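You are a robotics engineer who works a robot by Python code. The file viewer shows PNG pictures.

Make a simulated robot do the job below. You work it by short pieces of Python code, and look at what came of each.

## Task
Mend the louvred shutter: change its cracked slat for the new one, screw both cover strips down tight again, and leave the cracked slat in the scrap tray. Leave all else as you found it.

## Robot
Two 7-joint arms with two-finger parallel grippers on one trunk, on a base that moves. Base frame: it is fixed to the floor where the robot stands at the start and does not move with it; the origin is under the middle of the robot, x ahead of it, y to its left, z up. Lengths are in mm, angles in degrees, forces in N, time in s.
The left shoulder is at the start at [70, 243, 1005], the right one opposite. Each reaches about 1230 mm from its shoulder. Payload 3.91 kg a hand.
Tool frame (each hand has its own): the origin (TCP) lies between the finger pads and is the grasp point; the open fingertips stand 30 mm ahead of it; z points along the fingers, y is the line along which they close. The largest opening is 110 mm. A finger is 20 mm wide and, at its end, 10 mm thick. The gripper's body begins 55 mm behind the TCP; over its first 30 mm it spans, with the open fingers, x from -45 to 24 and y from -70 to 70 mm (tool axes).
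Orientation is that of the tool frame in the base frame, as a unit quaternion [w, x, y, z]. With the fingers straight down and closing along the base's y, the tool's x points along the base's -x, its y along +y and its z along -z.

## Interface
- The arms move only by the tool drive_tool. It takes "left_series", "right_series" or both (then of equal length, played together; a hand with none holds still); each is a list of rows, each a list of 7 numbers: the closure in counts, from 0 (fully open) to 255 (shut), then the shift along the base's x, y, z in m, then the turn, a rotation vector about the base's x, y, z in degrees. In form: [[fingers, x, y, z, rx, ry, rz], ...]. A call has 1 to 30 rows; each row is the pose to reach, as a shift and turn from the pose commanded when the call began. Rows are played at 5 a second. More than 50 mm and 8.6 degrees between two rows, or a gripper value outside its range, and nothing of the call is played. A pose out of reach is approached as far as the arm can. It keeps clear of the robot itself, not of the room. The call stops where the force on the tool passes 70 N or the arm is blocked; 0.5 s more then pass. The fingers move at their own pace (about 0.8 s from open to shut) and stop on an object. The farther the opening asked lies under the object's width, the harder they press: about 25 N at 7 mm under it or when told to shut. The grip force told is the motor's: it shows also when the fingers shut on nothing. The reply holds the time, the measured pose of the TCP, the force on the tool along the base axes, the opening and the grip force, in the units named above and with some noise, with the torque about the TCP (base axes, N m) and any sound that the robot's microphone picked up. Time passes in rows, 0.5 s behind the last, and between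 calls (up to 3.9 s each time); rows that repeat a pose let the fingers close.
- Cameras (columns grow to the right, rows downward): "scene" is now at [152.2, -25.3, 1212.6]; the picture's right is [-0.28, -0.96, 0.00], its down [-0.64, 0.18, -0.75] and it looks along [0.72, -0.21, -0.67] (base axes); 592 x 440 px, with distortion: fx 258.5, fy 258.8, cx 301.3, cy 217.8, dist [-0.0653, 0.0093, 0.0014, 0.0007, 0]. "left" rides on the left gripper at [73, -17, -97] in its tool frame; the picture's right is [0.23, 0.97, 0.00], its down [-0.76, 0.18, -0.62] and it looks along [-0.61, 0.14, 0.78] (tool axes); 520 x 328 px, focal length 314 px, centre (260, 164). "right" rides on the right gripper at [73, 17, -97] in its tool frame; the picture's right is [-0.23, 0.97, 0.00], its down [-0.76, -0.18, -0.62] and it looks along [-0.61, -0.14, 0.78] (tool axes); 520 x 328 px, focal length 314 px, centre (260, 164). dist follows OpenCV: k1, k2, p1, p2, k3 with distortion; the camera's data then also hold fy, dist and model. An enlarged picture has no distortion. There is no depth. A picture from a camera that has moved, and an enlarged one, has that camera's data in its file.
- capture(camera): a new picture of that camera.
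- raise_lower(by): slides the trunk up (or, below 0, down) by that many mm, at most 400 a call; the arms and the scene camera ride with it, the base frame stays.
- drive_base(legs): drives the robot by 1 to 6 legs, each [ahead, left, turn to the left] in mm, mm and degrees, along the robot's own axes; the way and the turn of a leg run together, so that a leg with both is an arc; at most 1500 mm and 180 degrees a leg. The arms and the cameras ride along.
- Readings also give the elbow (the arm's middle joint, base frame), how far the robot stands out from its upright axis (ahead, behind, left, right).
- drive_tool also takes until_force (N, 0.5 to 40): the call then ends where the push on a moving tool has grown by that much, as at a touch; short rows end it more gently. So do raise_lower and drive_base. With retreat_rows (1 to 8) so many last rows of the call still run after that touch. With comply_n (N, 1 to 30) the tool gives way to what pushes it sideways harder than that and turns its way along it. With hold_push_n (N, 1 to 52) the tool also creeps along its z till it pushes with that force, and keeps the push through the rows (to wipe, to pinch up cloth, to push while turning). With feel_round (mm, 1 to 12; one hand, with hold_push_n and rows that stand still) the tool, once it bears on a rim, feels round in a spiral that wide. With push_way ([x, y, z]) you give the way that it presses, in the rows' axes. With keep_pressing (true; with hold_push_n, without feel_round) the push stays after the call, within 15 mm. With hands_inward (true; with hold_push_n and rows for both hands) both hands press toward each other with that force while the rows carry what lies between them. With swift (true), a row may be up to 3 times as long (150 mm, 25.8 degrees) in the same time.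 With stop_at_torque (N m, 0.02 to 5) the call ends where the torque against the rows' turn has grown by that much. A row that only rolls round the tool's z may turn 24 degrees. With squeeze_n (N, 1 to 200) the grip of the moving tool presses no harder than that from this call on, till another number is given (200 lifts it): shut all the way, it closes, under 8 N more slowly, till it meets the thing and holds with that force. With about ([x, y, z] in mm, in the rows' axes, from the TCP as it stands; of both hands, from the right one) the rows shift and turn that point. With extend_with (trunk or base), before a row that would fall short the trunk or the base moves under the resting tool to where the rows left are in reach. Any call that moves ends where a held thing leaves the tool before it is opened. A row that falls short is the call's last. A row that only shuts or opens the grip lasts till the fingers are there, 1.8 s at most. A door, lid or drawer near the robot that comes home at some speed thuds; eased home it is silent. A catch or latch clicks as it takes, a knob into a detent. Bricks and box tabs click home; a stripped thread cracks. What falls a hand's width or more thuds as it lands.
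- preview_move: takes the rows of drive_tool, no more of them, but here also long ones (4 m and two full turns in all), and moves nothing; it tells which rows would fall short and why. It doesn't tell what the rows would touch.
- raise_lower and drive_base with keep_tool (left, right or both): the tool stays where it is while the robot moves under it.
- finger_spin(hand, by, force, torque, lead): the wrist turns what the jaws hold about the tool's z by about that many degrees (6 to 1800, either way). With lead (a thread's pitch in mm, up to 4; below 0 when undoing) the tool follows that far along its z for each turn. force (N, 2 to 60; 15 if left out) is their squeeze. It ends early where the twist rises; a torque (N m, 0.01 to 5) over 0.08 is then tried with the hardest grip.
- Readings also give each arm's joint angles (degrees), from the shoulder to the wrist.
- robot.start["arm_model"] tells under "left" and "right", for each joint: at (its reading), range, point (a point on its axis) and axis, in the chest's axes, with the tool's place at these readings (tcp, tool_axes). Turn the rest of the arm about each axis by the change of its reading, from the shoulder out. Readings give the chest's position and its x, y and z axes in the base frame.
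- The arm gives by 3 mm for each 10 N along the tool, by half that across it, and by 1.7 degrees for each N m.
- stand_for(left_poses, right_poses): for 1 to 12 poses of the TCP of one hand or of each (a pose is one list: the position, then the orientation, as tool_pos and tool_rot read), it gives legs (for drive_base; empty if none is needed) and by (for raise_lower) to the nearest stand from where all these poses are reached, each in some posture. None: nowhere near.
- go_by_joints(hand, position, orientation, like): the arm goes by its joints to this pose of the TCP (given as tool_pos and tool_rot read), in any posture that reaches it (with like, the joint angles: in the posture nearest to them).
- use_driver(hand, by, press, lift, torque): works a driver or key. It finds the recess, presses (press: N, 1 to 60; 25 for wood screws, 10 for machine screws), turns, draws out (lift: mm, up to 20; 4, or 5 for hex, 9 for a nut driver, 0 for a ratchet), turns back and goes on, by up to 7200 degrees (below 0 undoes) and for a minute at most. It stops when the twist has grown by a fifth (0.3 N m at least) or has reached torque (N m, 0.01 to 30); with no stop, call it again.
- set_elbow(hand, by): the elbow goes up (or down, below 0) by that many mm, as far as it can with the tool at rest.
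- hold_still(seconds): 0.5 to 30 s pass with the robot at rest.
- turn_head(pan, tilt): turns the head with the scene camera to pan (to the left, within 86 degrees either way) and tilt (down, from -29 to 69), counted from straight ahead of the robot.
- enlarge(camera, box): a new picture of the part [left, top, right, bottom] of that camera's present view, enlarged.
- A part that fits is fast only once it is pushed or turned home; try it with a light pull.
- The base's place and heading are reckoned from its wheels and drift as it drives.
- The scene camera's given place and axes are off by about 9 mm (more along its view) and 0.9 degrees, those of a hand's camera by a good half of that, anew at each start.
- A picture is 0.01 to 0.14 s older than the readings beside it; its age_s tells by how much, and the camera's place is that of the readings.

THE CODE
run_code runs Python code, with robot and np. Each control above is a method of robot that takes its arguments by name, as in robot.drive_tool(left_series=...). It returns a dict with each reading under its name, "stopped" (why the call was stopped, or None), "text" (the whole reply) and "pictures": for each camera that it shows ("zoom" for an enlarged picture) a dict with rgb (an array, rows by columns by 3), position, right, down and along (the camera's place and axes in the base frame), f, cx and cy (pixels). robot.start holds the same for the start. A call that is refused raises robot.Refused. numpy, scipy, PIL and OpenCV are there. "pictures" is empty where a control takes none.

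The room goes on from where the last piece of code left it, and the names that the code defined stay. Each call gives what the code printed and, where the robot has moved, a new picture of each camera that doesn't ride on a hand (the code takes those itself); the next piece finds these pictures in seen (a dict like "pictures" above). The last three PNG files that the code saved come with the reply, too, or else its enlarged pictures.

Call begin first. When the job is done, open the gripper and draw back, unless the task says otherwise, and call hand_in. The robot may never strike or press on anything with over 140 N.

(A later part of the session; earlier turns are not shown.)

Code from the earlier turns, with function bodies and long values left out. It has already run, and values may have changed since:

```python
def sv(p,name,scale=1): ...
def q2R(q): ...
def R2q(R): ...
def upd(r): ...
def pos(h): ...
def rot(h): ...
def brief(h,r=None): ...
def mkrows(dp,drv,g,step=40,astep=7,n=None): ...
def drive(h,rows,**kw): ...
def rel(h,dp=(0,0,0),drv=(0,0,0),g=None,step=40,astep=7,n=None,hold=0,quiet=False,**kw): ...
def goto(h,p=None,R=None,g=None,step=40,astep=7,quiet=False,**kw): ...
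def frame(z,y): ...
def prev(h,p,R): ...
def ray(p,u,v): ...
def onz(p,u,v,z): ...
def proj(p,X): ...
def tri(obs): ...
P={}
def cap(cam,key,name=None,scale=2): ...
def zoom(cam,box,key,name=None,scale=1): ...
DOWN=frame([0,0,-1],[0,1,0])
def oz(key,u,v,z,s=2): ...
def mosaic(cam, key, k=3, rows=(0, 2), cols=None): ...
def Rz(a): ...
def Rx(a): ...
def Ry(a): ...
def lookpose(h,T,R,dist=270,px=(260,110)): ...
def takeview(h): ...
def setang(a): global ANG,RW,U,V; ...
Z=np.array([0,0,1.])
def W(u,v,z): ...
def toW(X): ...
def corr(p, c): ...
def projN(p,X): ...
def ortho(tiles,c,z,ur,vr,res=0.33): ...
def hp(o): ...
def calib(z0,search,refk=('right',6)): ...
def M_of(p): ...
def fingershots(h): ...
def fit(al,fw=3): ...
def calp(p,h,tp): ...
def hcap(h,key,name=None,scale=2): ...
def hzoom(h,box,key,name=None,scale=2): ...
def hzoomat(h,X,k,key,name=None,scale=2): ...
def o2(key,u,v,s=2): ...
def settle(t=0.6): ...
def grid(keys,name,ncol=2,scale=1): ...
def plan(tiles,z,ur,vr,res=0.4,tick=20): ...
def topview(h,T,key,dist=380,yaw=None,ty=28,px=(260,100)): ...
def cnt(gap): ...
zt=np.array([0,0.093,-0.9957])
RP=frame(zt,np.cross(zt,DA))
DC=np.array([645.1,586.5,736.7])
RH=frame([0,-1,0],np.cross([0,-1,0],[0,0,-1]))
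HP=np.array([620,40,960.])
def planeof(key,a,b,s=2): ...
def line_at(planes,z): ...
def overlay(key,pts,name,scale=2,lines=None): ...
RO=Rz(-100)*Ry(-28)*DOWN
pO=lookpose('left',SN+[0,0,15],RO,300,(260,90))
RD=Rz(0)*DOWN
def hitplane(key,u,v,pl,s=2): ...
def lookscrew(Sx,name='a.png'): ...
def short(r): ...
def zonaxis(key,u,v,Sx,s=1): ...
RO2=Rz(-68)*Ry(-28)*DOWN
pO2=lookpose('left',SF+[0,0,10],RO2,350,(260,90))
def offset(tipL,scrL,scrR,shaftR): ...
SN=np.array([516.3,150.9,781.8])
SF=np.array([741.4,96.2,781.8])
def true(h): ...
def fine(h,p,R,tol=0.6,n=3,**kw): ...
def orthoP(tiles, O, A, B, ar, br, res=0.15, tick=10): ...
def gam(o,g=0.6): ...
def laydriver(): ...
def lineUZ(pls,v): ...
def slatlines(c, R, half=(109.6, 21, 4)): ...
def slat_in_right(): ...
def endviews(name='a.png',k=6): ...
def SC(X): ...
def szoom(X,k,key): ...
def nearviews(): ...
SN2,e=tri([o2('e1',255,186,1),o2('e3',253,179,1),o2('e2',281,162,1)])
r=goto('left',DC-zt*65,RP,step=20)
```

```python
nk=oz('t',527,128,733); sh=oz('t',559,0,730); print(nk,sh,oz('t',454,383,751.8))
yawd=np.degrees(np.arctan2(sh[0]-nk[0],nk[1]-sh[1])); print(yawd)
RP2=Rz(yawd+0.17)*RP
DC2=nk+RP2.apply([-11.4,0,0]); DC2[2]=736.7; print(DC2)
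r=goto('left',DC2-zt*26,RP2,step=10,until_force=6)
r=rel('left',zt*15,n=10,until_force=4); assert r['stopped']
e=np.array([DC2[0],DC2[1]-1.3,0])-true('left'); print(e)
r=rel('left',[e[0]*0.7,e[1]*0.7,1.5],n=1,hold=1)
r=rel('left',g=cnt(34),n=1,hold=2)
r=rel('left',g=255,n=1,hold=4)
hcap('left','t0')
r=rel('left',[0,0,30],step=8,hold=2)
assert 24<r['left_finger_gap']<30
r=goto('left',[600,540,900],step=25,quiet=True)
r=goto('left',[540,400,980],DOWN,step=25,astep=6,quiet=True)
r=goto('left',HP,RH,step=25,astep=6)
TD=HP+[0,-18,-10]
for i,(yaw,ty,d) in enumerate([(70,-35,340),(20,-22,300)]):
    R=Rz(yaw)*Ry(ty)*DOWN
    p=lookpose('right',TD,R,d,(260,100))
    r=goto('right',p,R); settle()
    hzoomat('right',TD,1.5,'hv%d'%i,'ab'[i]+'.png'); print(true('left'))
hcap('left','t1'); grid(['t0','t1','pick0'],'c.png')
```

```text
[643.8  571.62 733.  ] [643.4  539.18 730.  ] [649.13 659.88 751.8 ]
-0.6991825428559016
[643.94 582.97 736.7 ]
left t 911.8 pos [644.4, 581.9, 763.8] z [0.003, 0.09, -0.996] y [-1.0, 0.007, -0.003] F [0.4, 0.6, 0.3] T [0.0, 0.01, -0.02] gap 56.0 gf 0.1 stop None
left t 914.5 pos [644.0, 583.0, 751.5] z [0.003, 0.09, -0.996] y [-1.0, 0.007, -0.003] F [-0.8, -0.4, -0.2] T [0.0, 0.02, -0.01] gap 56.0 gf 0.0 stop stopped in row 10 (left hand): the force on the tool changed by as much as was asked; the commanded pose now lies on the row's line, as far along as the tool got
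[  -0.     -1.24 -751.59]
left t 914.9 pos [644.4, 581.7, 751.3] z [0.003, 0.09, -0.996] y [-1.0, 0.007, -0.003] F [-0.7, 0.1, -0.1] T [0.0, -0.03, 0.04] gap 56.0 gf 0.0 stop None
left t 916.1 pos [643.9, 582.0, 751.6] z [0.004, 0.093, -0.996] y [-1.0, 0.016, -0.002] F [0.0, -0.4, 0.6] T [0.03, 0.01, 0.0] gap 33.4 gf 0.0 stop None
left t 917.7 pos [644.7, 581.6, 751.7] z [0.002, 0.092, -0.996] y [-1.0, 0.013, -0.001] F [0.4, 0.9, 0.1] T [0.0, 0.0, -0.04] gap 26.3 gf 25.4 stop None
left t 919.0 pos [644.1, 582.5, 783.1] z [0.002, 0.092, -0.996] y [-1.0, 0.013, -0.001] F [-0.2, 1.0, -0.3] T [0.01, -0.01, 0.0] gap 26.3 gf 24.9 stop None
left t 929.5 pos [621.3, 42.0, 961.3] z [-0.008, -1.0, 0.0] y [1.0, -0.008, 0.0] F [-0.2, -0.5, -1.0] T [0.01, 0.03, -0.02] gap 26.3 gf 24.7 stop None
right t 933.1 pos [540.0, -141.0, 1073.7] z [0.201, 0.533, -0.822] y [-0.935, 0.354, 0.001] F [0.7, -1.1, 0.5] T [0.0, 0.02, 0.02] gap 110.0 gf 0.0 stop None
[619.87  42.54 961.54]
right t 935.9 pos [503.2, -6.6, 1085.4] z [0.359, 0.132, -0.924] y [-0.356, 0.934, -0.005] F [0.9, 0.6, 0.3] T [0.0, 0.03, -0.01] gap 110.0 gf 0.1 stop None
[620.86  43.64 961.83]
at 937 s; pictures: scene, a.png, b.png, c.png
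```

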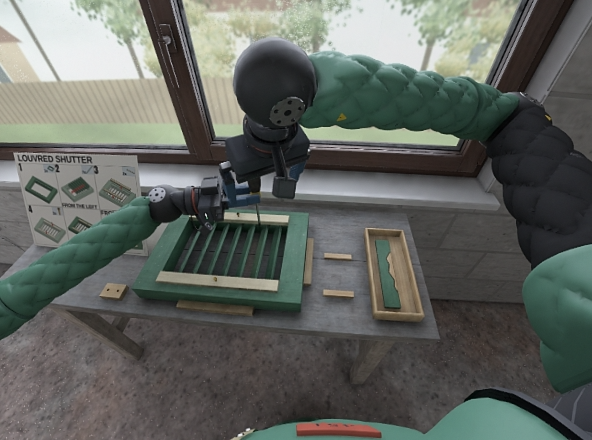

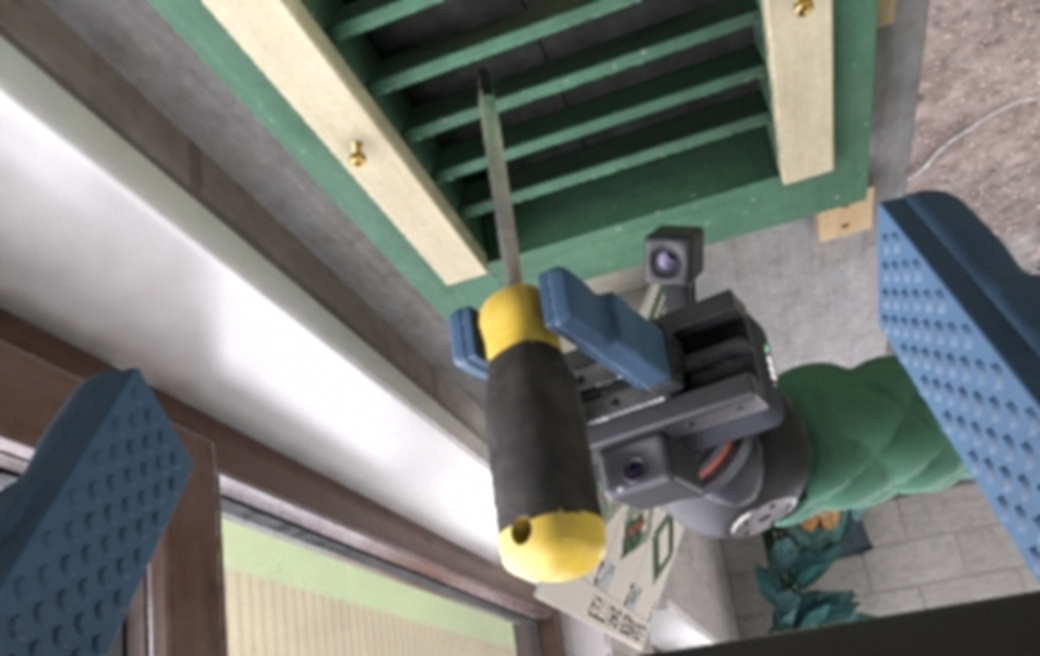

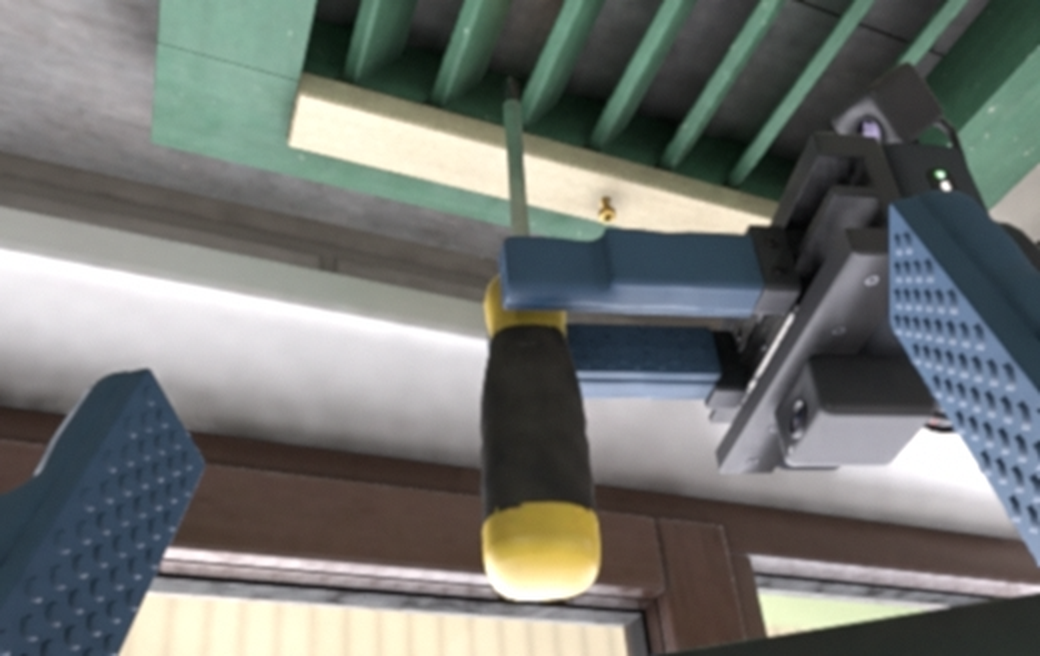

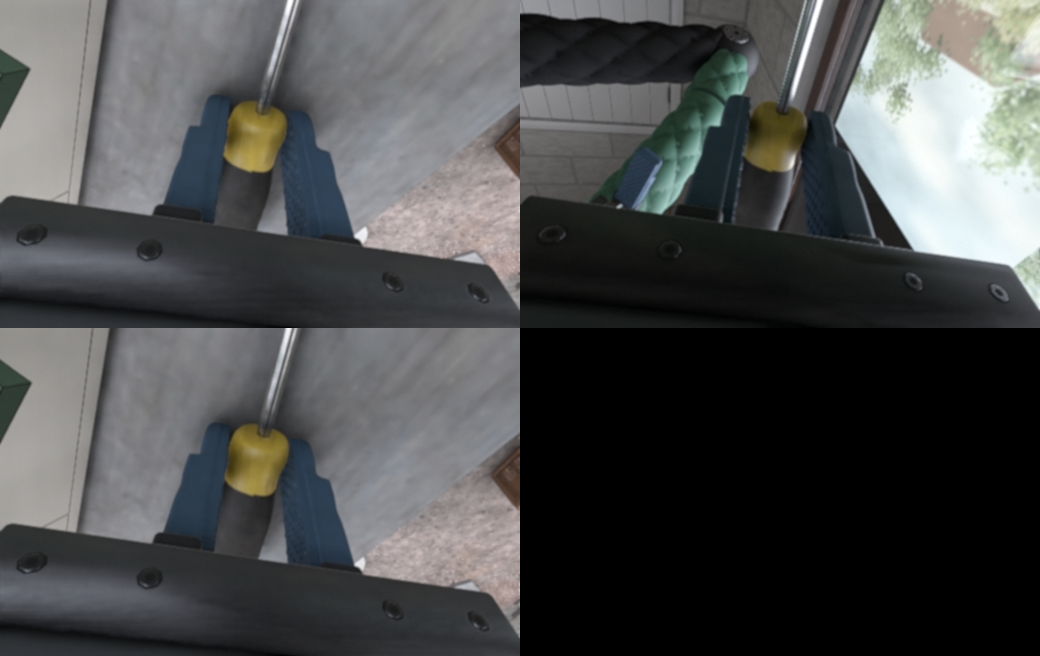

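```python
pl=[planeof('hv0',(486,94),(552,535)),planeof('hv1',(512,99),(541,540))]
be,e=tri([o2('hv0',486,94),o2('hv1',512,99)]); print(be,e)
a_,b_=line_at(pl,be[2]),line_at(pl,1050); zd=(a_-b_)/np.linalg.norm(a_-b_); print(a_,b_,zd)
tipz=be[2]-12
GP=line_at(pl,tipz+163); RG=frame(zd,[0,1,0]); print(GP)
r=goto('right',[540,5,1125],RG,g=cnt(56))
r=goto('right',GP-zd*95,RG,step=20)
r=goto('right',GP-zd*20,RG,step=10,until_force=5)
fine('right',GP,RG,n=1,until_force=5)
brief('left'); brief('right'); print(true('left'))
hcap('right','t','a.png'); zoom('scene',[190,120,320,240],'t3','b.png',1.5)
```

```text
[623.88  27.58 857.33] [0.12, 0.12]
[623.79  27.57 857.33] [ 621.29   20.5  1050.  ] [ 0.01  0.04 -1.  ]
[ 621.83   22.03 1008.33]
right t 938.0 pos [539.1, 5.0, 1124.3] z [0.004, 0.036, -0.999] y [-0.0, 0.999, 0.036] F [-0.5, -0.6, 0.1] T [-0.01, -0.01, 0.01] gap 55.7 gf 0.0 stop None
right t 939.4 pos [621.4, 17.9, 1103.7] z [0.014, 0.042, -0.999] y [0.006, 0.999, 0.042] F [0.0, 0.5, 0.4] T [0.0, -0.01, 0.0] gap 55.7 gf 0.1 stop None
right t 942.9 pos [621.7, 21.6, 1027.4] z [0.014, 0.042, -0.999] y [-0.002, 0.999, 0.042] F [-0.9, -1.0, -0.4] T [0.0, 0.02, -0.01] gap 55.7 gf 0.0 stop None
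fine err [-0.65 -0.6  -0.02] [ 0.36  0.32 -0.04] F [0.0, 0.0, 0.5]
left t 945.1 pos [621.4, 43.2, 961.3] z [-0.003, -1.0, 0.003] y [1.0, -0.003, -0.001] F [-0.4, 1.1, -1.3] T [0.01, -0.02, -0.05] gap 26.3 gf 25.4 stop None
right t 945.1 pos [622.7, 23.2, 1007.1] z [0.018, 0.03, -0.999] y [-0.0, 1.0, 0.03] F [0.0, 0.0, 0.5] T [0.01, -0.03, -0.03] gap 55.7 gf 0.0 stop None
[620.95  43.65 961.79]
at 945 s; pictures: scene, a.png, b.png
```

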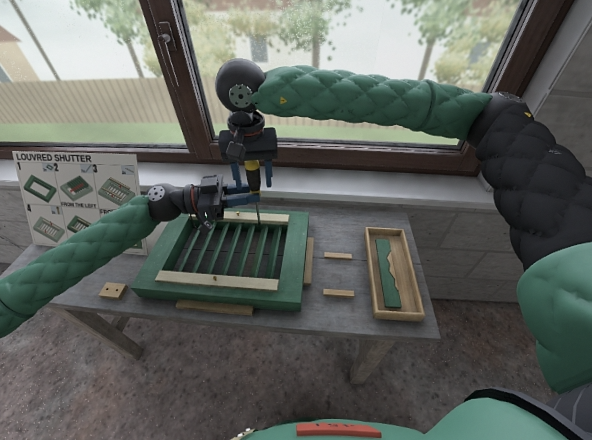

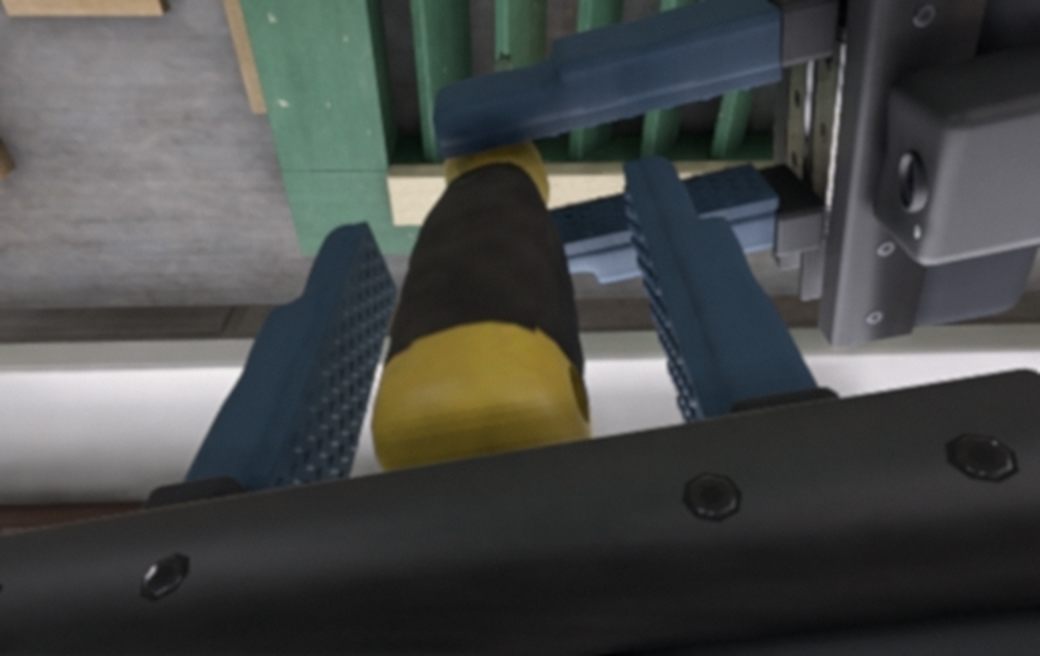

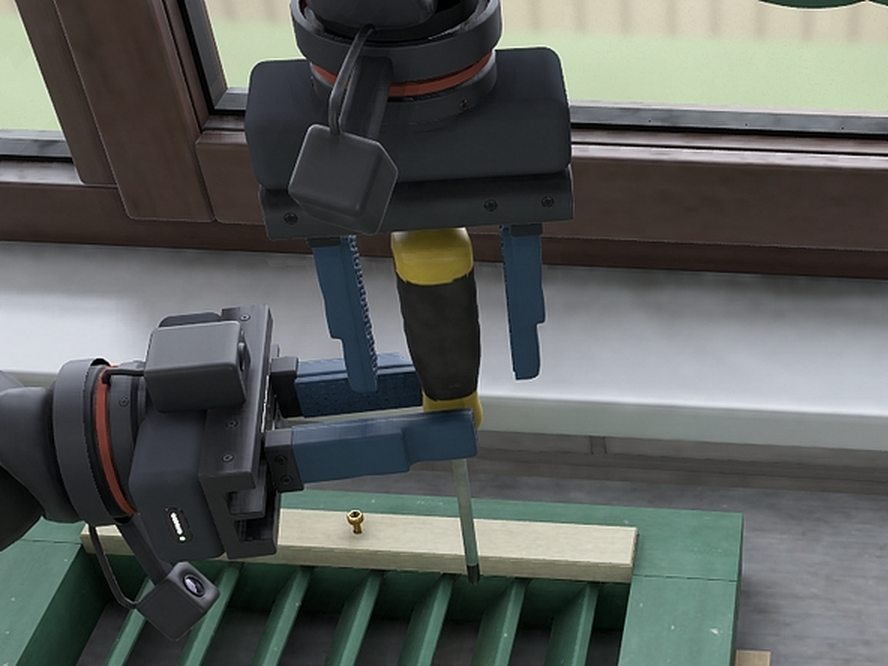

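```python
r=rel('right',[-0.6,-0.7,0],g=cnt(40),n=1,hold=2)
r=rel('right',g=255,n=1,hold=5); brief('left')
settle(); HAND2=(true('left'),rot('left'),true('right'),rot('right'))
assert 25<r['right_finger_gap']<38
r=rel('left',g=cnt(56),n=1,hold=3)
r=rel('left',[0,90,0],step=20)
r=goto('left',[600,300,1000],RH,g=0)
r=goto('left',pO+[5,50,10],RO)
r=goto('right',SN2+[0,0,164+30],RD,step=25)
r=goto('right',SN2+[0,0,164+14],RD,step=8,hold=1)
settle(); lookscrew(SN2+Z*2)
```

```text
right t 946.1 pos [621.3, 21.3, 1007.6] z [0.016, 0.03, -0.999] y [-0.002, 1.0, 0.03] F [-0.2, -0.2, 1.0] T [0.0, 0.0, -0.02] gap 39.9 gf 0.0 stop None
right t 947.9 pos [621.5, 20.8, 1007.1] z [0.018, 0.038, -0.999] y [-0.002, 0.999, 0.038] F [0.3, -0.9, 0.8] T [-0.04, -0.03, 0.05] gap 28.9 gf 25.0 stop None
left t 947.9 pos [621.4, 43.3, 961.2] z [-0.003, -1.0, 0.005] y [1.0, -0.003, -0.001] F [0.7, 0.5, -0.2] T [0.02, 0.03, -0.08] gap 26.3 gf 24.9 stop None
left t 950.7 pos [619.9, 41.0, 961.5] z [-0.004, -1.0, 0.006] y [1.0, -0.004, -0.002] F [0.6, 0.1, 0.4] T [0.0, 0.0, 0.0] gap 56.8 gf 0.0 stop None
left t 952.2 pos [618.7, 131.4, 960.7] z [-0.003, -1.0, 0.003] y [1.0, -0.003, -0.001] F [0.2, -0.5, 0.3] T [0.0, 0.01, -0.01] gap 56.8 gf 0.0 stop None
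left t 953.6 pos [601.4, 300.9, 999.9] z [0.001, -1.0, 0.001] y [1.0, 0.001, 0.003] F [0.3, 0.3, 0.2] T [-0.03, 0.02, 0.01] gap 109.8 gf 0.1 stop None
left t 955.7 pos [531.3, 326.8, 937.1] z [-0.083, -0.462, -0.883] y [0.985, -0.173, -0.002] F [-0.7, -0.1, -0.3] T [-0.01, 0.02, 0.0] gap 109.8 gf 0.0 stop None
right t 957.7 pos [515.0, 150.6, 983.8] z [0.002, -0.004, -1.0] y [0.002, 1.0, -0.004] F [-0.7, 0.0, -0.2] T [0.02, 0.03, 0.0] gap 28.9 gf 25.3 stop None
right t 958.7 pos [517.0, 151.8, 968.2] z [-0.006, 0.002, -1.0] y [0.0, 1.0, 0.002] F [0.0, 0.5, 0.2] T [0.0, 0.01, -0.01] gap 28.9 gf 24.8 stop None
tip by pose [517.63 150.34 803.21] rel screw [ 1.94 -1.21 10.61]
at 959 s; pictures: scene, a.png
```

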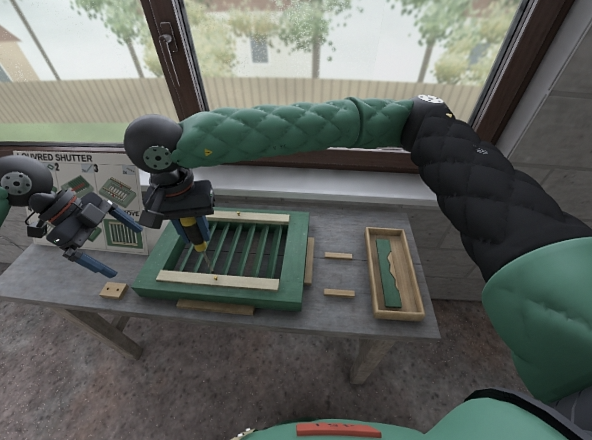

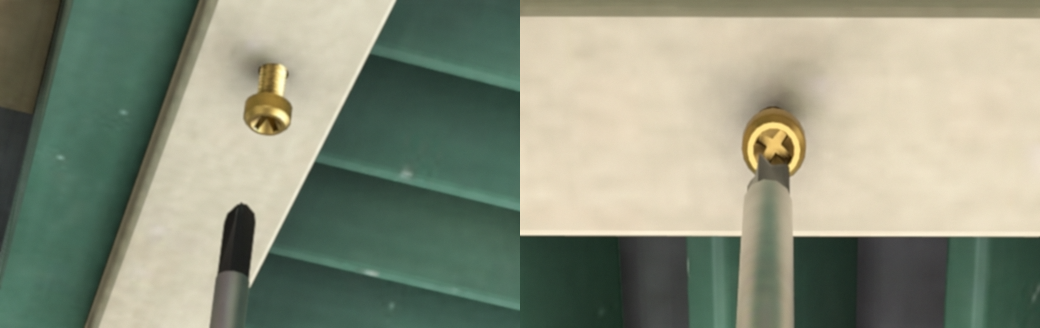

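```python
d=offset((242,203),(267,123),(254,149),((249,205),(245.5,325)))
pr=P['tr']; plr=planeof('tr',(249,205),(245.5,325),s=1)
TIP=pr['toolR'].inv().apply(hitplane('tl',242,203,plr,s=1)-pr['toolp']); print(TIP,pr['toolR'].inv().apply(hitplane('tl',227.5,325,plr,s=1)-pr['toolp']))
r=rel('right',[-d[0],-d[1],6-d[2]],n=2,hold=1)
settle(); lookscrew(SN2+Z*2)
```

```text
tip [513.41 150.99 807.39] screw [515.91 150.71 789.19] [0.1, 0.1] tip-screw [-2.5   0.28 18.2 ] in tool [  2.06  -0.23 161.31]
[  2.06  -0.23 161.31] [  1.83  -0.26 135.79]
right t 960.1 pos [518.6, 152.0, 956.1] z [-0.006, 0.002, -1.0] y [0.0, 1.0, 0.002] F [0.4, -0.8, -0.7] T [-0.02, -0.01, -0.02] gap 28.9 gf 25.0 stop None
tip by pose [515.45 150.92 795.68] rel screw [-0.25 -0.63  3.08]
at 961 s; pictures: scene, a.png
```

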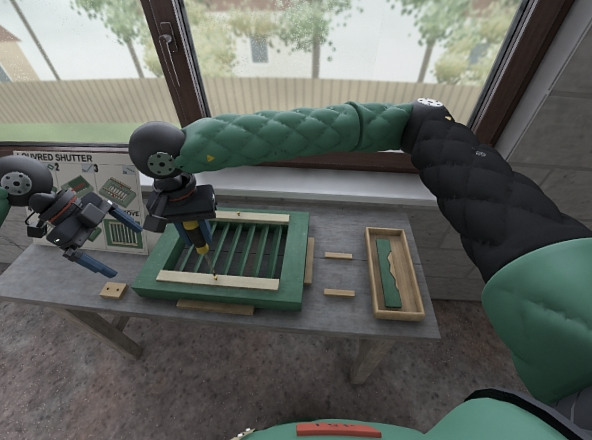

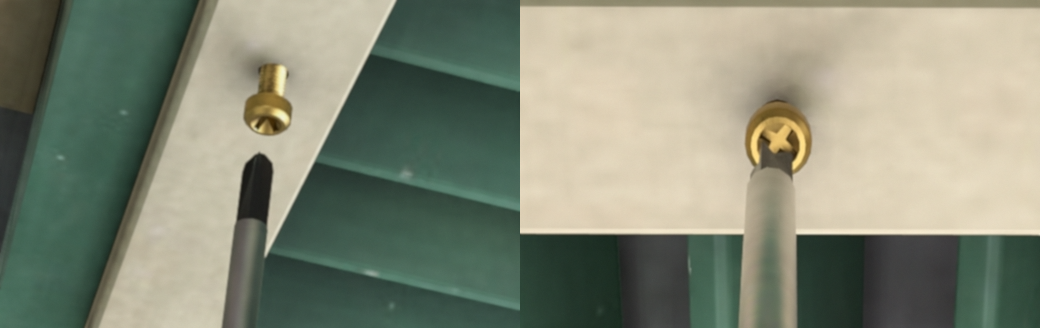

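```python
r=upd(robot.use_driver(hand='right',by=720,press=20,lift=4)); short(r)
settle(); lookscrew(SN+Z*4)
```

```text
['t: 1015.0', 'right_tool_pos: [515.7, 151.7, 945.9]', 'right_tool_rot: [0.003, 0.883, 0.469, -0.008]', 'right_wrist_force: [-0.9, -0.5, -1.4]', 'right_torque: [0.03, 0.02, -0.01]', 'right_finger_gap: 28.9', 'right_grasp_force: 25.1', 'right_joint angles: [81.9, 14.2, -83.4, 119.7, -94.4, 98.3, 48.7]', 'turned: 718.0']
tip by pose [515.49 150.18 785.29] rel screw [-0.81 -0.72 -0.51]
at 1016 s; pictures: scene, a.png
```

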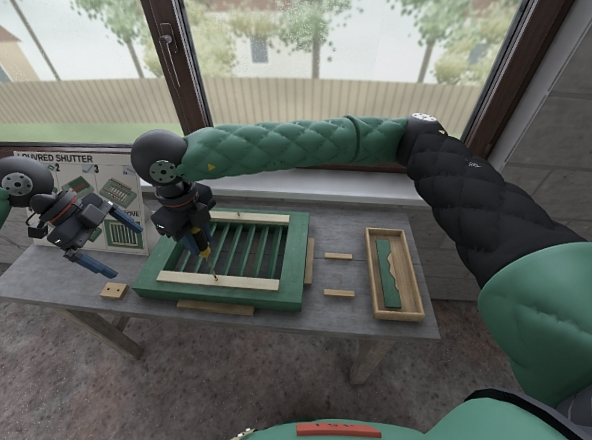

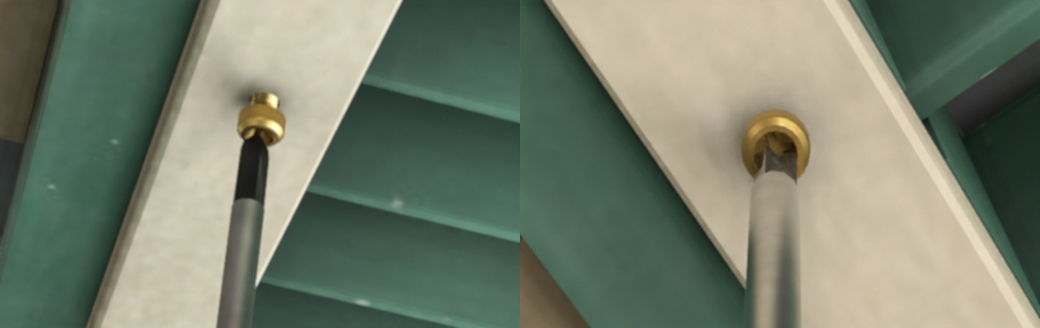

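```python
r=upd(robot.use_driver(hand='right',by=1080,press=22,lift=4)); short(r); print(r['stopped'])
settle(); lookscrew(SN)
```

```text
['t: 1064.5', 'right_tool_pos: [516.5, 151.9, 946.4]', 'right_tool_rot: [0.008, 0.767, 0.642, -0.005]', 'right_wrist_force: [-0.5, 0.6, -1.0]', 'right_torque: [0.02, 0.01, -0.01]', 'right_finger_gap: 28.9', 'right_grasp_force: 24.9', 'right_joint angles: [82.0, 14.0, -83.6, 119.8, -94.9, 98.6, 25.1]', 'turned: 645.0']
None
tip by pose [516.   150.1  786.27] rel screw [-0.3  -0.8   4.47]
at 1065 s; pictures: scene, a.png
```

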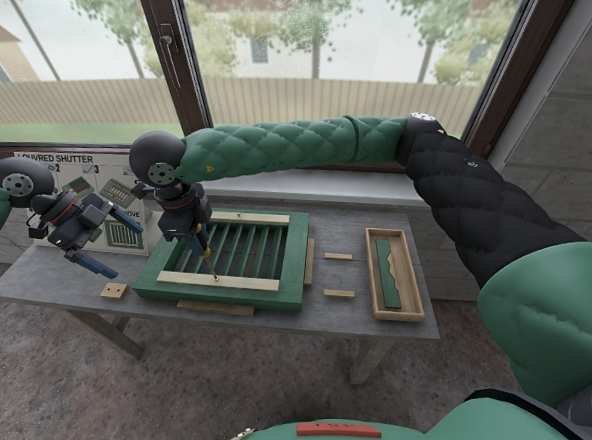

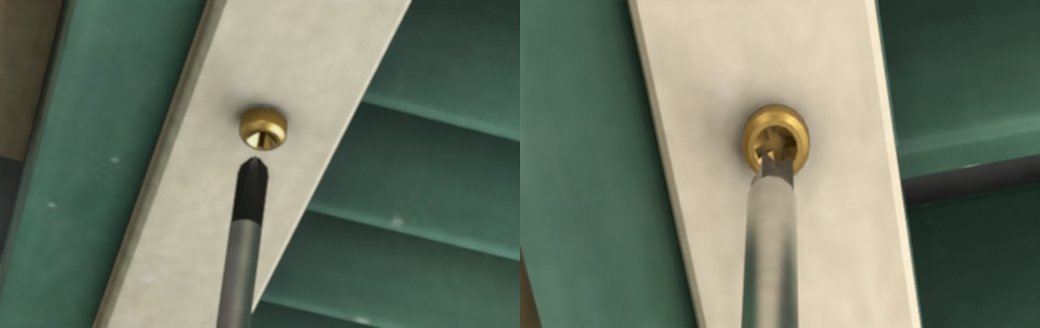

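```python
print(r['text']); print([k for k in r.keys()])
print(zonaxis('tl',262,139,SN))
```

```text
t: 1064.5
left_tool_pos: [531.6, 328.7, 937.4]
left_tool_rot: [0.155, 0.743, 0.623, -0.187]
left_wrist_force: [-1.0, -0.5, 0.4]
left_torque: [-0.03, -0.03, -0.02]
left_finger_gap: 109.8
left_grasp_force: 0.0
left_joint angles: [32.0, 73.7, -30.3, 131.1, 102.6, -83.2, -50.6]
left_elbow: [187.7, 760.0, 1024.0]
right_tool_pos: [516.5, 151.9, 946.4]
right_tool_rot: [0.008, 0.767, 0.642, -0.005]
right_wrist_force: [-0.5, 0.6, -1.0]
right_torque: [0.02, 0.01, -0.01]
right_finger_gap: 28.9
right_grasp_force: 24.9
right_joint angles: [82.0, 14.0, -83.6, 119.8, -94.9, 98.6, 25.1]
right_elbow: [597.9, -341.1, 1081.6]
trunk travel left (down, up): [-594.0, 346.0]
robot x, y, heading: [-2.5, -1.3, -0.1]
stands out: [687.0, 270.0, 855.0, 412.0]
chest position: [9.8, 3.5, 1148.1]
chest axes: [[1.0, 0.0, -0.0081], [0.0, 1.0, -0.004], [0.0081, 0.004, 1.0]]
head pan, tilt: [-10.0, 44.9]
turned: 645.0
['stopped', 'text', 't', 'left_tool_pos', 'left_tool_rot', 'left_wrist_force', 'left_torque', 'left_finger_gap', 'left_grasp_force', 'left_joint angles', 'left_elbow', 'right_tool_pos', 'right_tool_rot', 'right_wrist_force', 'right_torque', 'right_finger_gap', 'right_grasp_force', 'right_joint angles', 'right_elbow', 'trunk travel left (down, up)', 'robot x, y, heading', 'stands out', 'chest position', 'chest axes', 'head pan, tilt', 'turned', 'pictures']
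[515.96 150.92 782.29]
at 1065 s; pictures: none, as the robot has not moved
```

```python
r=upd(robot.use_driver(hand='right',by=540,press=25,lift=4)); short(r); print(r['stopped'])
settle(); lookscrew(SN)
```

```text
['t: 1086.4', 'right_tool_pos: [516.9, 151.3, 939.2]', 'right_tool_rot: [0.009, 0.198, 0.98, -0.002]', 'right_wrist_force: [0.0, -0.3, 1.0]', 'right_torque: [0.04, -0.02, -0.01]', 'right_finger_gap: 28.9', 'right_grasp_force: 24.5', 'right_joint angles: [84.7, 14.3, -87.1, 120.0, -95.0, 94.6, -51.9]', 'turned: 191.0', 'stopped: the twist has grown']
the twist has grown
tip by pose [516.87 150.31 778.08] rel screw [ 0.57 -0.59 -3.72]
at 1087 s; pictures: scene, a.png
```

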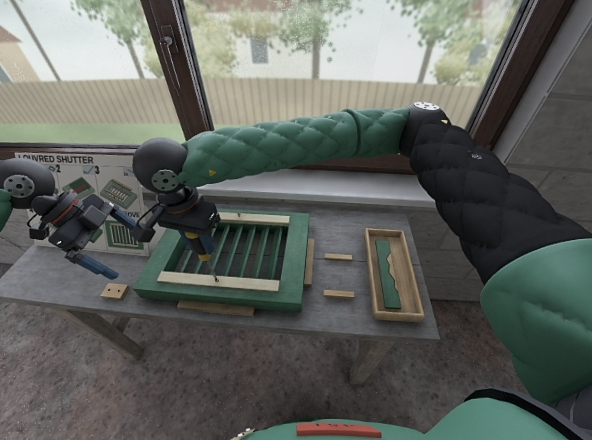

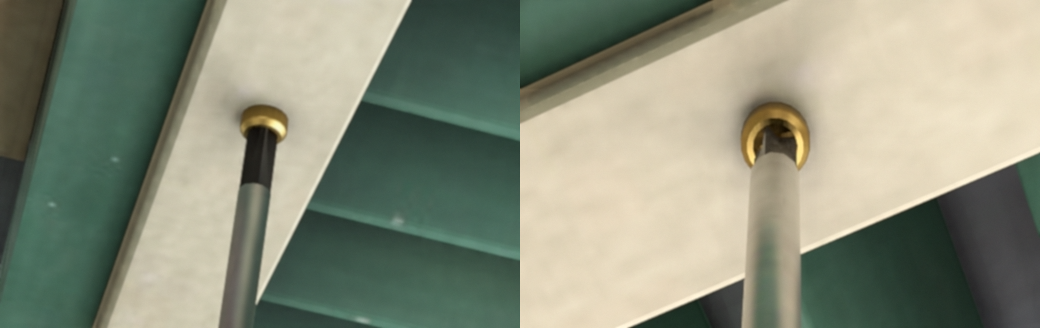

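```python
r=rel('right',[0,0,8],step=4); 
r=goto('right',SN+[2,0,162+22],RD,step=10)
settle(); lookscrew(SN); grid(['tl','tr','sn0','sn3'],'a.png')
```

```text
right t 1087.9 pos [517.1, 151.0, 946.7] z [0.017, -0.007, -1.0] y [0.388, 0.922, -0.0] F [0.0, -0.5, -0.9] T [0.01, 0.0, 0.01] gap 28.9 gf 25.3 stop None
right t 1089.1 pos [518.6, 152.7, 965.8] z [-0.002, 0.006, -1.0] y [-0.002, 1.0, 0.006] F [0.5, 0.1, -1.0] T [0.01, -0.01, 0.0] gap 28.9 gf 25.1 stop None
tip by pose [515.66 151.71 804.94] rel screw [-0.64  0.81 23.14]
at 1090 s; pictures: scene, a.png
```

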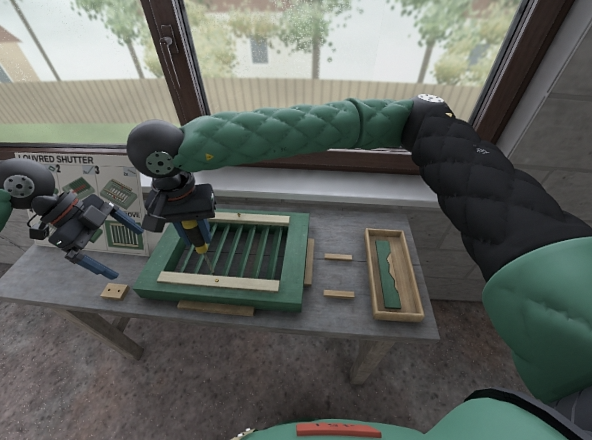

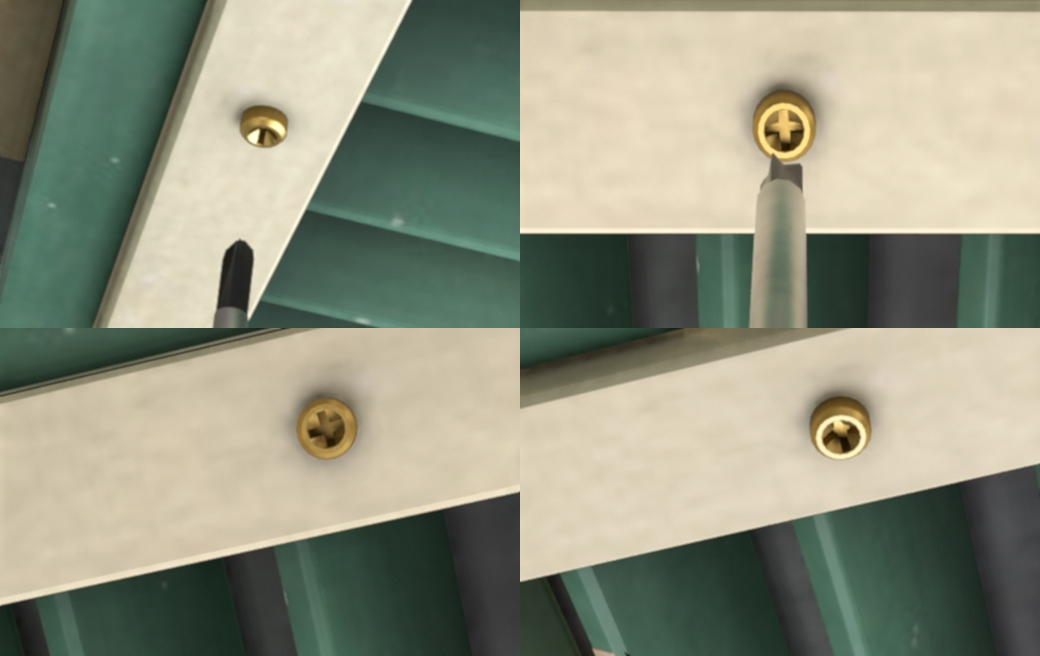

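```python
print(zonaxis('tl',264,135,SN)); d=offset((240,239),(264,135),(264,131),((261,205),(258,325)))
TIP=P['tr']['toolR'].inv().apply(hitplane('tl',240,239,planeof('tr',(261,205),(258,325),s=1),s=1)-P['tr']['toolp'])
r=rel('right',Z*25,step=15)
SF2=SF+U*0.6+Z*7.6
r=goto('right',SF2-RD.apply(TIP)+[0,0,40],RD,step=25)
r=goto('left',pO2,RO2)
r=goto('right',SF2-RD.apply(TIP)+[0,0,10],RD,step=8,hold=1)
settle(); lookscrew(SF2)
```

```text
[516.19 150.91 781.25]
tip [514.39 151.63 805.17] screw [516.23 151.22 781.48] [0.01, 0.01] tip-screw [-1.84  0.41 23.69] in tool [  3.33  -0.3  161.08]
right t 1090.4 pos [517.3, 152.7, 990.0] z [-0.0, 0.002, -1.0] y [-0.002, 1.0, 0.002] F [0.1, -0.7, -1.0] T [0.04, 0.01, 0.0] gap 28.9 gf 25.4 stop None
right t 1093.0 pos [746.2, 96.1, 992.1] z [0.0, 0.002, -1.0] y [0.0, 1.0, 0.002] F [0.4, 0.2, -1.0] T [0.02, 0.02, 0.0] gap 28.9 gf 24.8 stop None
left t 1094.4 pos [662.7, 243.9, 949.5] z [0.176, -0.431, -0.885] y [0.926, 0.379, -0.001] F [-0.7, 0.1, 0.5] T [0.03, 0.0, 0.04] gap 109.8 gf 0.0 stop None
right t 1095.7 pos [743.4, 95.6, 959.5] z [0.0, 0.002, -1.0] y [0.0, 1.0, 0.002] F [0.0, -0.4, -0.3] T [-0.03, 0.01, -0.02] gap 28.9 gf 24.4 stop None
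tip by pose [740.12  94.62 798.88] rel screw [-1.86 -1.44  9.48]
at 1096 s; pictures: scene, a.png
```

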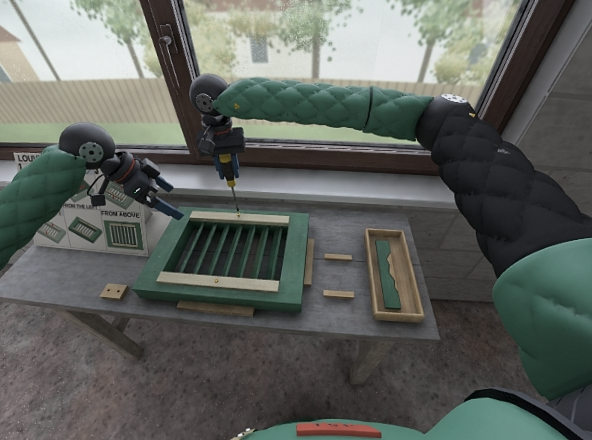

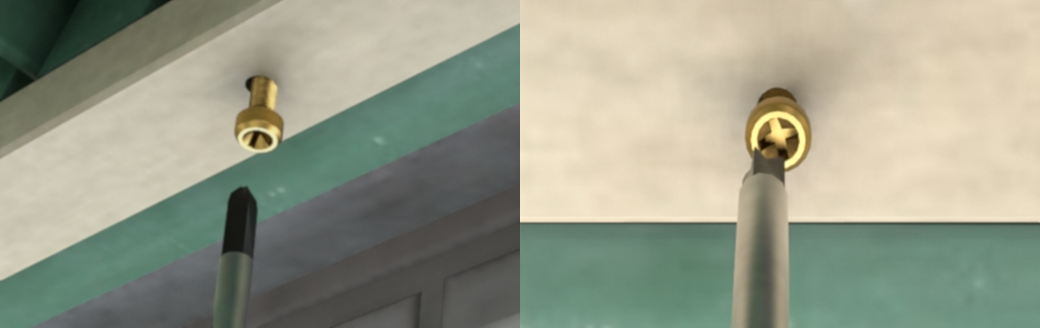

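```python
d=offset((244,186),(258,139),(258,139),((243.5,205),(240.5,325)))
r=rel('right',np.array([-d[0],-d[1],6-d[2]])-U*0.4,n=2,hold=1)
settle(); lookscrew(SF2); P['b0'],P['b1']=P['tl'],P['tr']
r=upd(robot.use_driver(hand='right',by=720,press=20,lift=4)); short(r)
settle(); lookscrew(SF+Z*4); grid(['b0','b1','tl','tr'],'a.png')
```

```text
tip [740.44  94.61 800.31] screw [740.68  96.51 790.54] [0.34, 0.34] tip-screw [-0.24 -1.9   9.77] in tool [  3.01  -0.31 159.65]
right t 1097.0 pos [744.3, 97.8, 956.0] z [-0.0, 0.002, -1.0] y [-0.002, 1.0, 0.002] F [0.4, 0.6, -1.0] T [0.01, 0.0, 0.0] gap 28.9 gf 25.7 stop None
tip by pose [739.96  96.8  795.11] rel screw [-2.02  0.74  5.71]
['t: 1158.9', 'right_tool_pos: [741.3, 97.1, 944.5]', 'right_tool_rot: [0.002, 0.992, 0.129, -0.009]', 'right_wrist_force: [0.1, 0.2, -1.0]', 'right_torque: [-0.01, 0.0, 0.02]', 'right_finger_gap: 28.9', 'right_grasp_force: 24.9', 'right_joint angles: [80.6, 18.5, -79.5, 97.2, -97.6, 98.8, 62.6]', 'turned: 719.0']
tip by pose [740.63  96.59 784.17] rel screw [-0.77  0.39 -1.63]
at 1160 s; pictures: scene, a.png
```

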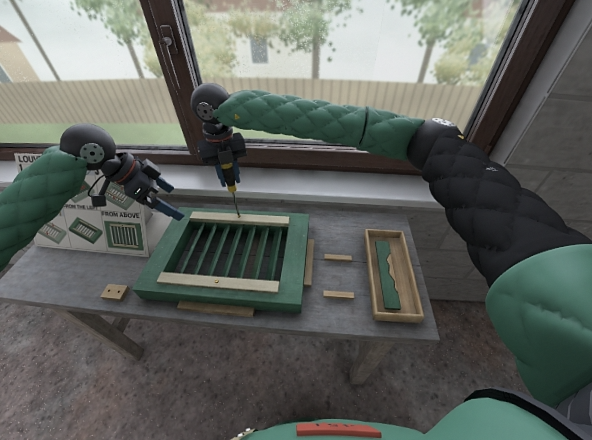

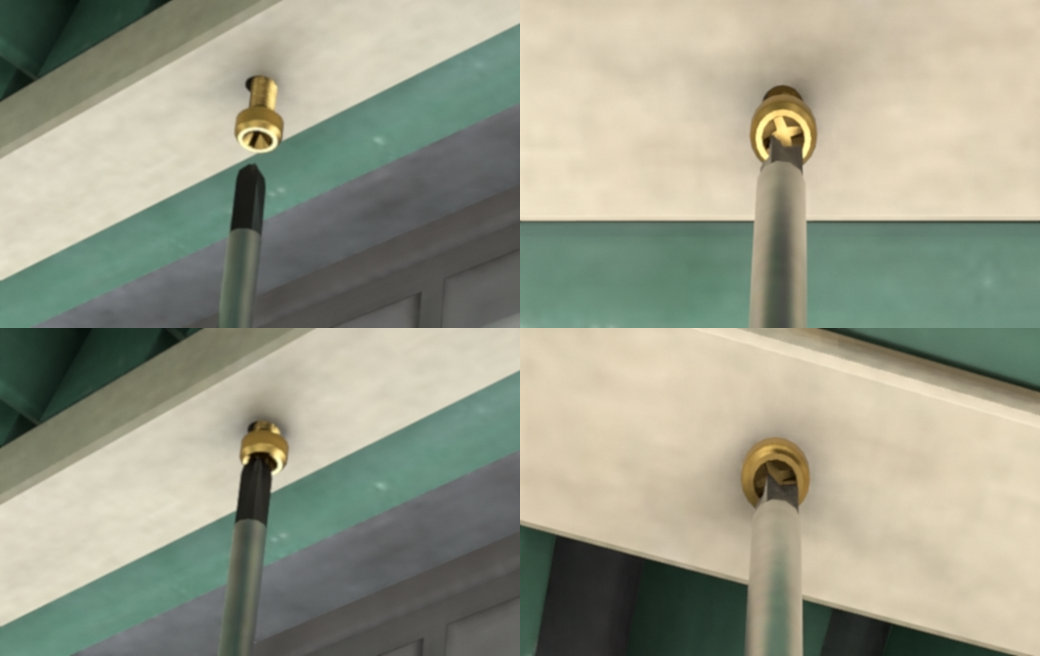

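```python
r=rel('right',Z*12,step=4)
r=goto('right',SF+Z*4-RD.apply(TIP)+[0,0,10],RD,step=8,astep=8,hold=1)
settle(); lookscrew(SF+Z*4)
```

```text
right t 1160.4 pos [741.1, 96.7, 955.5] z [-0.015, -0.006, -1.0] y [0.254, -0.967, 0.002] F [0.3, -1.0, 0.5] T [-0.01, -0.01, 0.02] gap 28.9 gf 25.2 stop None
right t 1165.2 pos [745.6, 96.3, 957.4] z [0.0, 0.0, -1.0] y [0.0, 1.0, 0.0] F [0.7, 0.4, -0.7] T [0.03, 0.01, -0.01] gap 28.9 gf 24.3 stop None
tip by pose [741.61  95.55 796.87] rel screw [ 0.21 -0.65 11.07]
at 1166 s; pictures: scene, a.png
```

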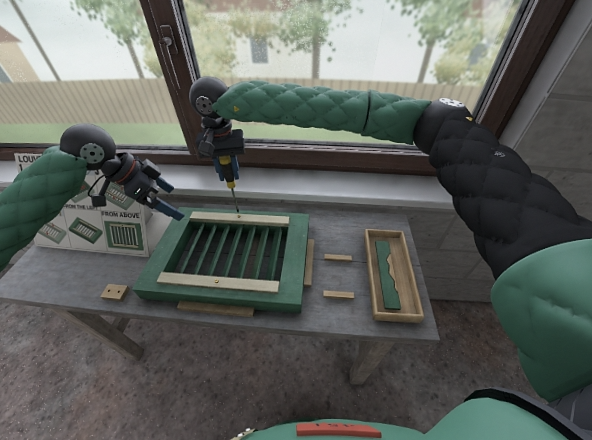

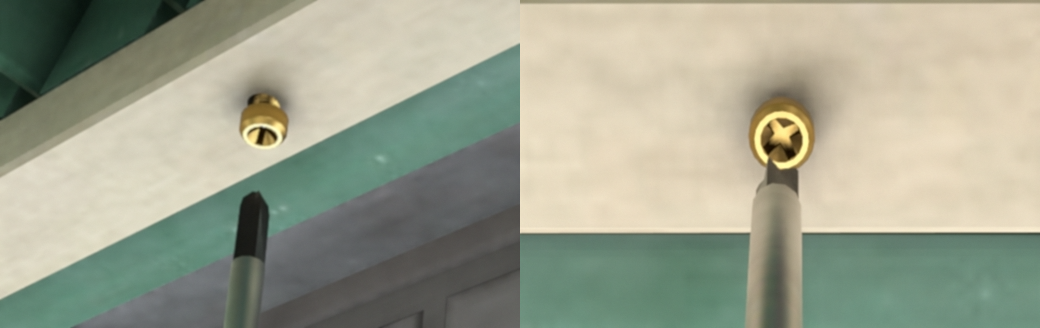

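```python
d=offset((256,191),(263,136),(261,140),((257,210),(254,325)))
plr=planeof('tr',(257,210),(254,325),s=1); pr=P['tr']
print(pr['toolR'].inv().apply(hitplane('tl',241.5,325,plr,s=1)-pr['toolp']))
r=rel('right',np.array([-d[0],-d[1],6-d[2]]),n=2,hold=1)
r=upd(robot.use_driver(hand='right',by=1080,press=24,lift=4)); short(r)
settle(); lookscrew(SF)
```

```text
tip [741.6   95.86 797.5 ] screw [741.65  96.02 785.16] [0.15, 0.15] tip-screw [-0.05 -0.17 12.34] in tool [  3.35  -0.   160.45]
[  2.74  -0.1  131.81]
right t 1166.5 pos [744.3, 98.8, 951.2] z [0.0, 0.0, -1.0] y [0.002, 1.0, 0.0] F [0.9, -0.7, -1.7] T [0.0, 0.04, -0.02] gap 28.9 gf 25.0 stop None
['t: 1204.0', 'right_tool_pos: [742.5, 97.1, 940.1]', 'right_tool_rot: [0.004, 0.966, 0.258, -0.008]', 'right_wrist_force: [-0.1, -0.8, 0.3]', 'right_torque: [-0.05, 0.04, 0.02]', 'right_finger_gap: 28.9', 'right_grasp_force: 25.3', 'right_joint angles: [81.4, 18.5, -81.2, 97.0, -97.3, 97.5, 47.5]', 'turned: 578.0', 'stopped: the twist has grown']
tip by pose [742.12  97.29 778.34] rel screw [ 0.72  1.09 -3.46]
at 1205 s; pictures: scene, a.png
```

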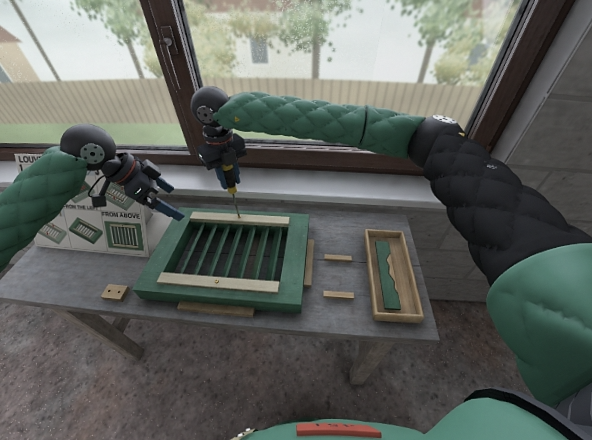

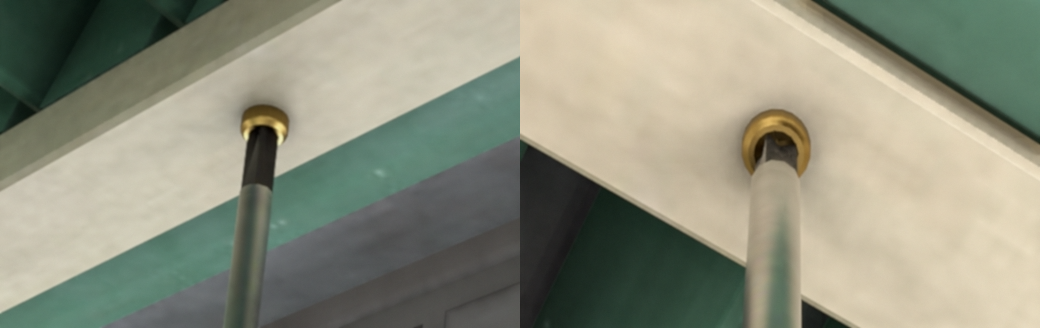

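```python
r=rel('right',Z*12,step=4)
r=goto('right',SF-RD.apply(TIP)+[0,0,22],RD,step=8,astep=8,hold=1)
settle(); lookscrew(SF); grid(['tl','tr','sf0','sf3'],'a.png')
```

```text
right t 1205.7 pos [742.5, 97.5, 951.2] z [-0.01, -0.009, -1.0] y [0.499, -0.867, 0.003] F [0.2, 0.7, -0.5] T [0.02, 0.01, -0.01] gap 28.9 gf 24.9 stop None
right t 1209.8 pos [742.8, 97.2, 963.9] z [0.0, 0.0, -1.0] y [0.002, 1.0, 0.0] F [1.2, 0.0, -1.3] T [0.0, 0.01, -0.01] gap 28.9 gf 24.5 stop None
tip by pose [739.53  96.06 803.6 ] rel screw [-1.87 -0.14 21.8 ]
at 1210 s; pictures: scene, a.png
```

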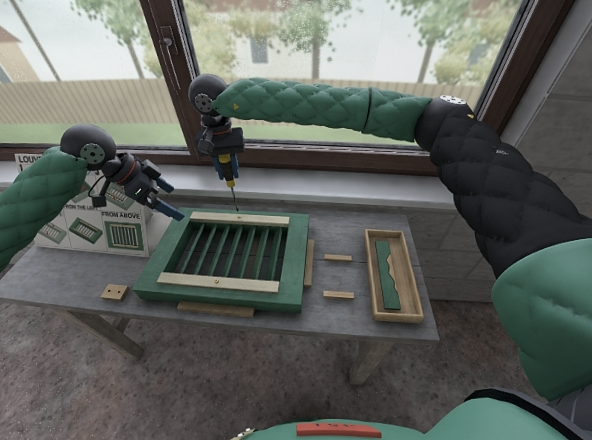

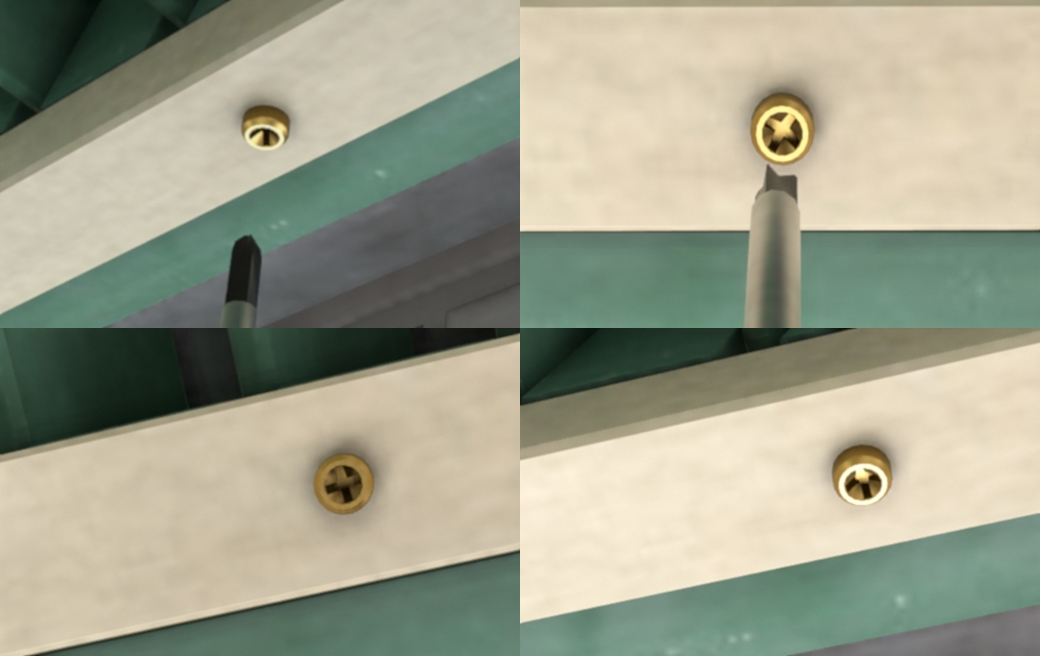

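```python
P['b0'],P['b1']=P['tl'],P['tr']
d=offset((248,235),(265,137),(262,135),((256,215),(253,325)))
r=rel('right',np.array([-d[0],-d[1],6-d[2]]),n=3,hold=1)
r=upd(robot.use_driver(hand='right',by=90,press=25,lift=4,torque=0.4)); short(r)
r=rel('right',Z*12,step=4)
r=goto('right',SF-RD.apply(TIP)+[0,0,22],RD,step=8,astep=8,hold=1)
settle(); lookscrew(SF); grid(['b0','b1','tl','tr'],'a.png')
```

```text
tip [740.44  96.4  804.58] screw [741.44  96.52 782.06] [0.15, 0.15] tip-screw [-1.   -0.11 22.52] in tool [  2.43   0.04 160.1 ]
right t 1211.3 pos [744.5, 96.5, 948.1] z [0.0, 0.0, -1.0] y [0.004, 1.0, 0.0] F [0.0, 0.1, -0.8] T [-0.02, 0.02, -0.01] gap 28.9 gf 25.2 stop None
['t: 1223.9', 'right_tool_pos: [743.3, 97.3, 937.4]', 'right_tool_rot: [0.005, 0.609, 0.793, -0.009]', 'right_wrist_force: [-1.5, 0.7, 0.6]', 'right_torque: [0.0, 0.15, -0.01]', 'right_finger_gap: 29.1', 'right_grasp_force: 24.6', 'right_joint angles: [82.9, 18.6, -83.2, 97.0, -96.7, 96.2, -27.3]', 'turned: 4.0', 'stopped: the twist has grown']
right t 1224.7 pos [742.5, 97.8, 949.8] z [0.004, -0.018, -1.0] y [0.967, 0.255, -0.001] F [0.1, -0.2, -1.4] T [0.02, 0.03, -0.01] gap 29.3 gf 25.0 stop None
right t 1227.4 pos [743.2, 96.9, 964.9] z [0.002, 0.002, -1.0] y [-0.004, 1.0, 0.002] F [0.7, 0.4, -1.2] T [-0.01, 0.04, -0.01] gap 29.3 gf 24.8 stop None
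tip by pose [740.38  96.43 804.26] rel screw [-1.02  0.23 22.46]
at 1228 s; pictures: scene, a.png
```

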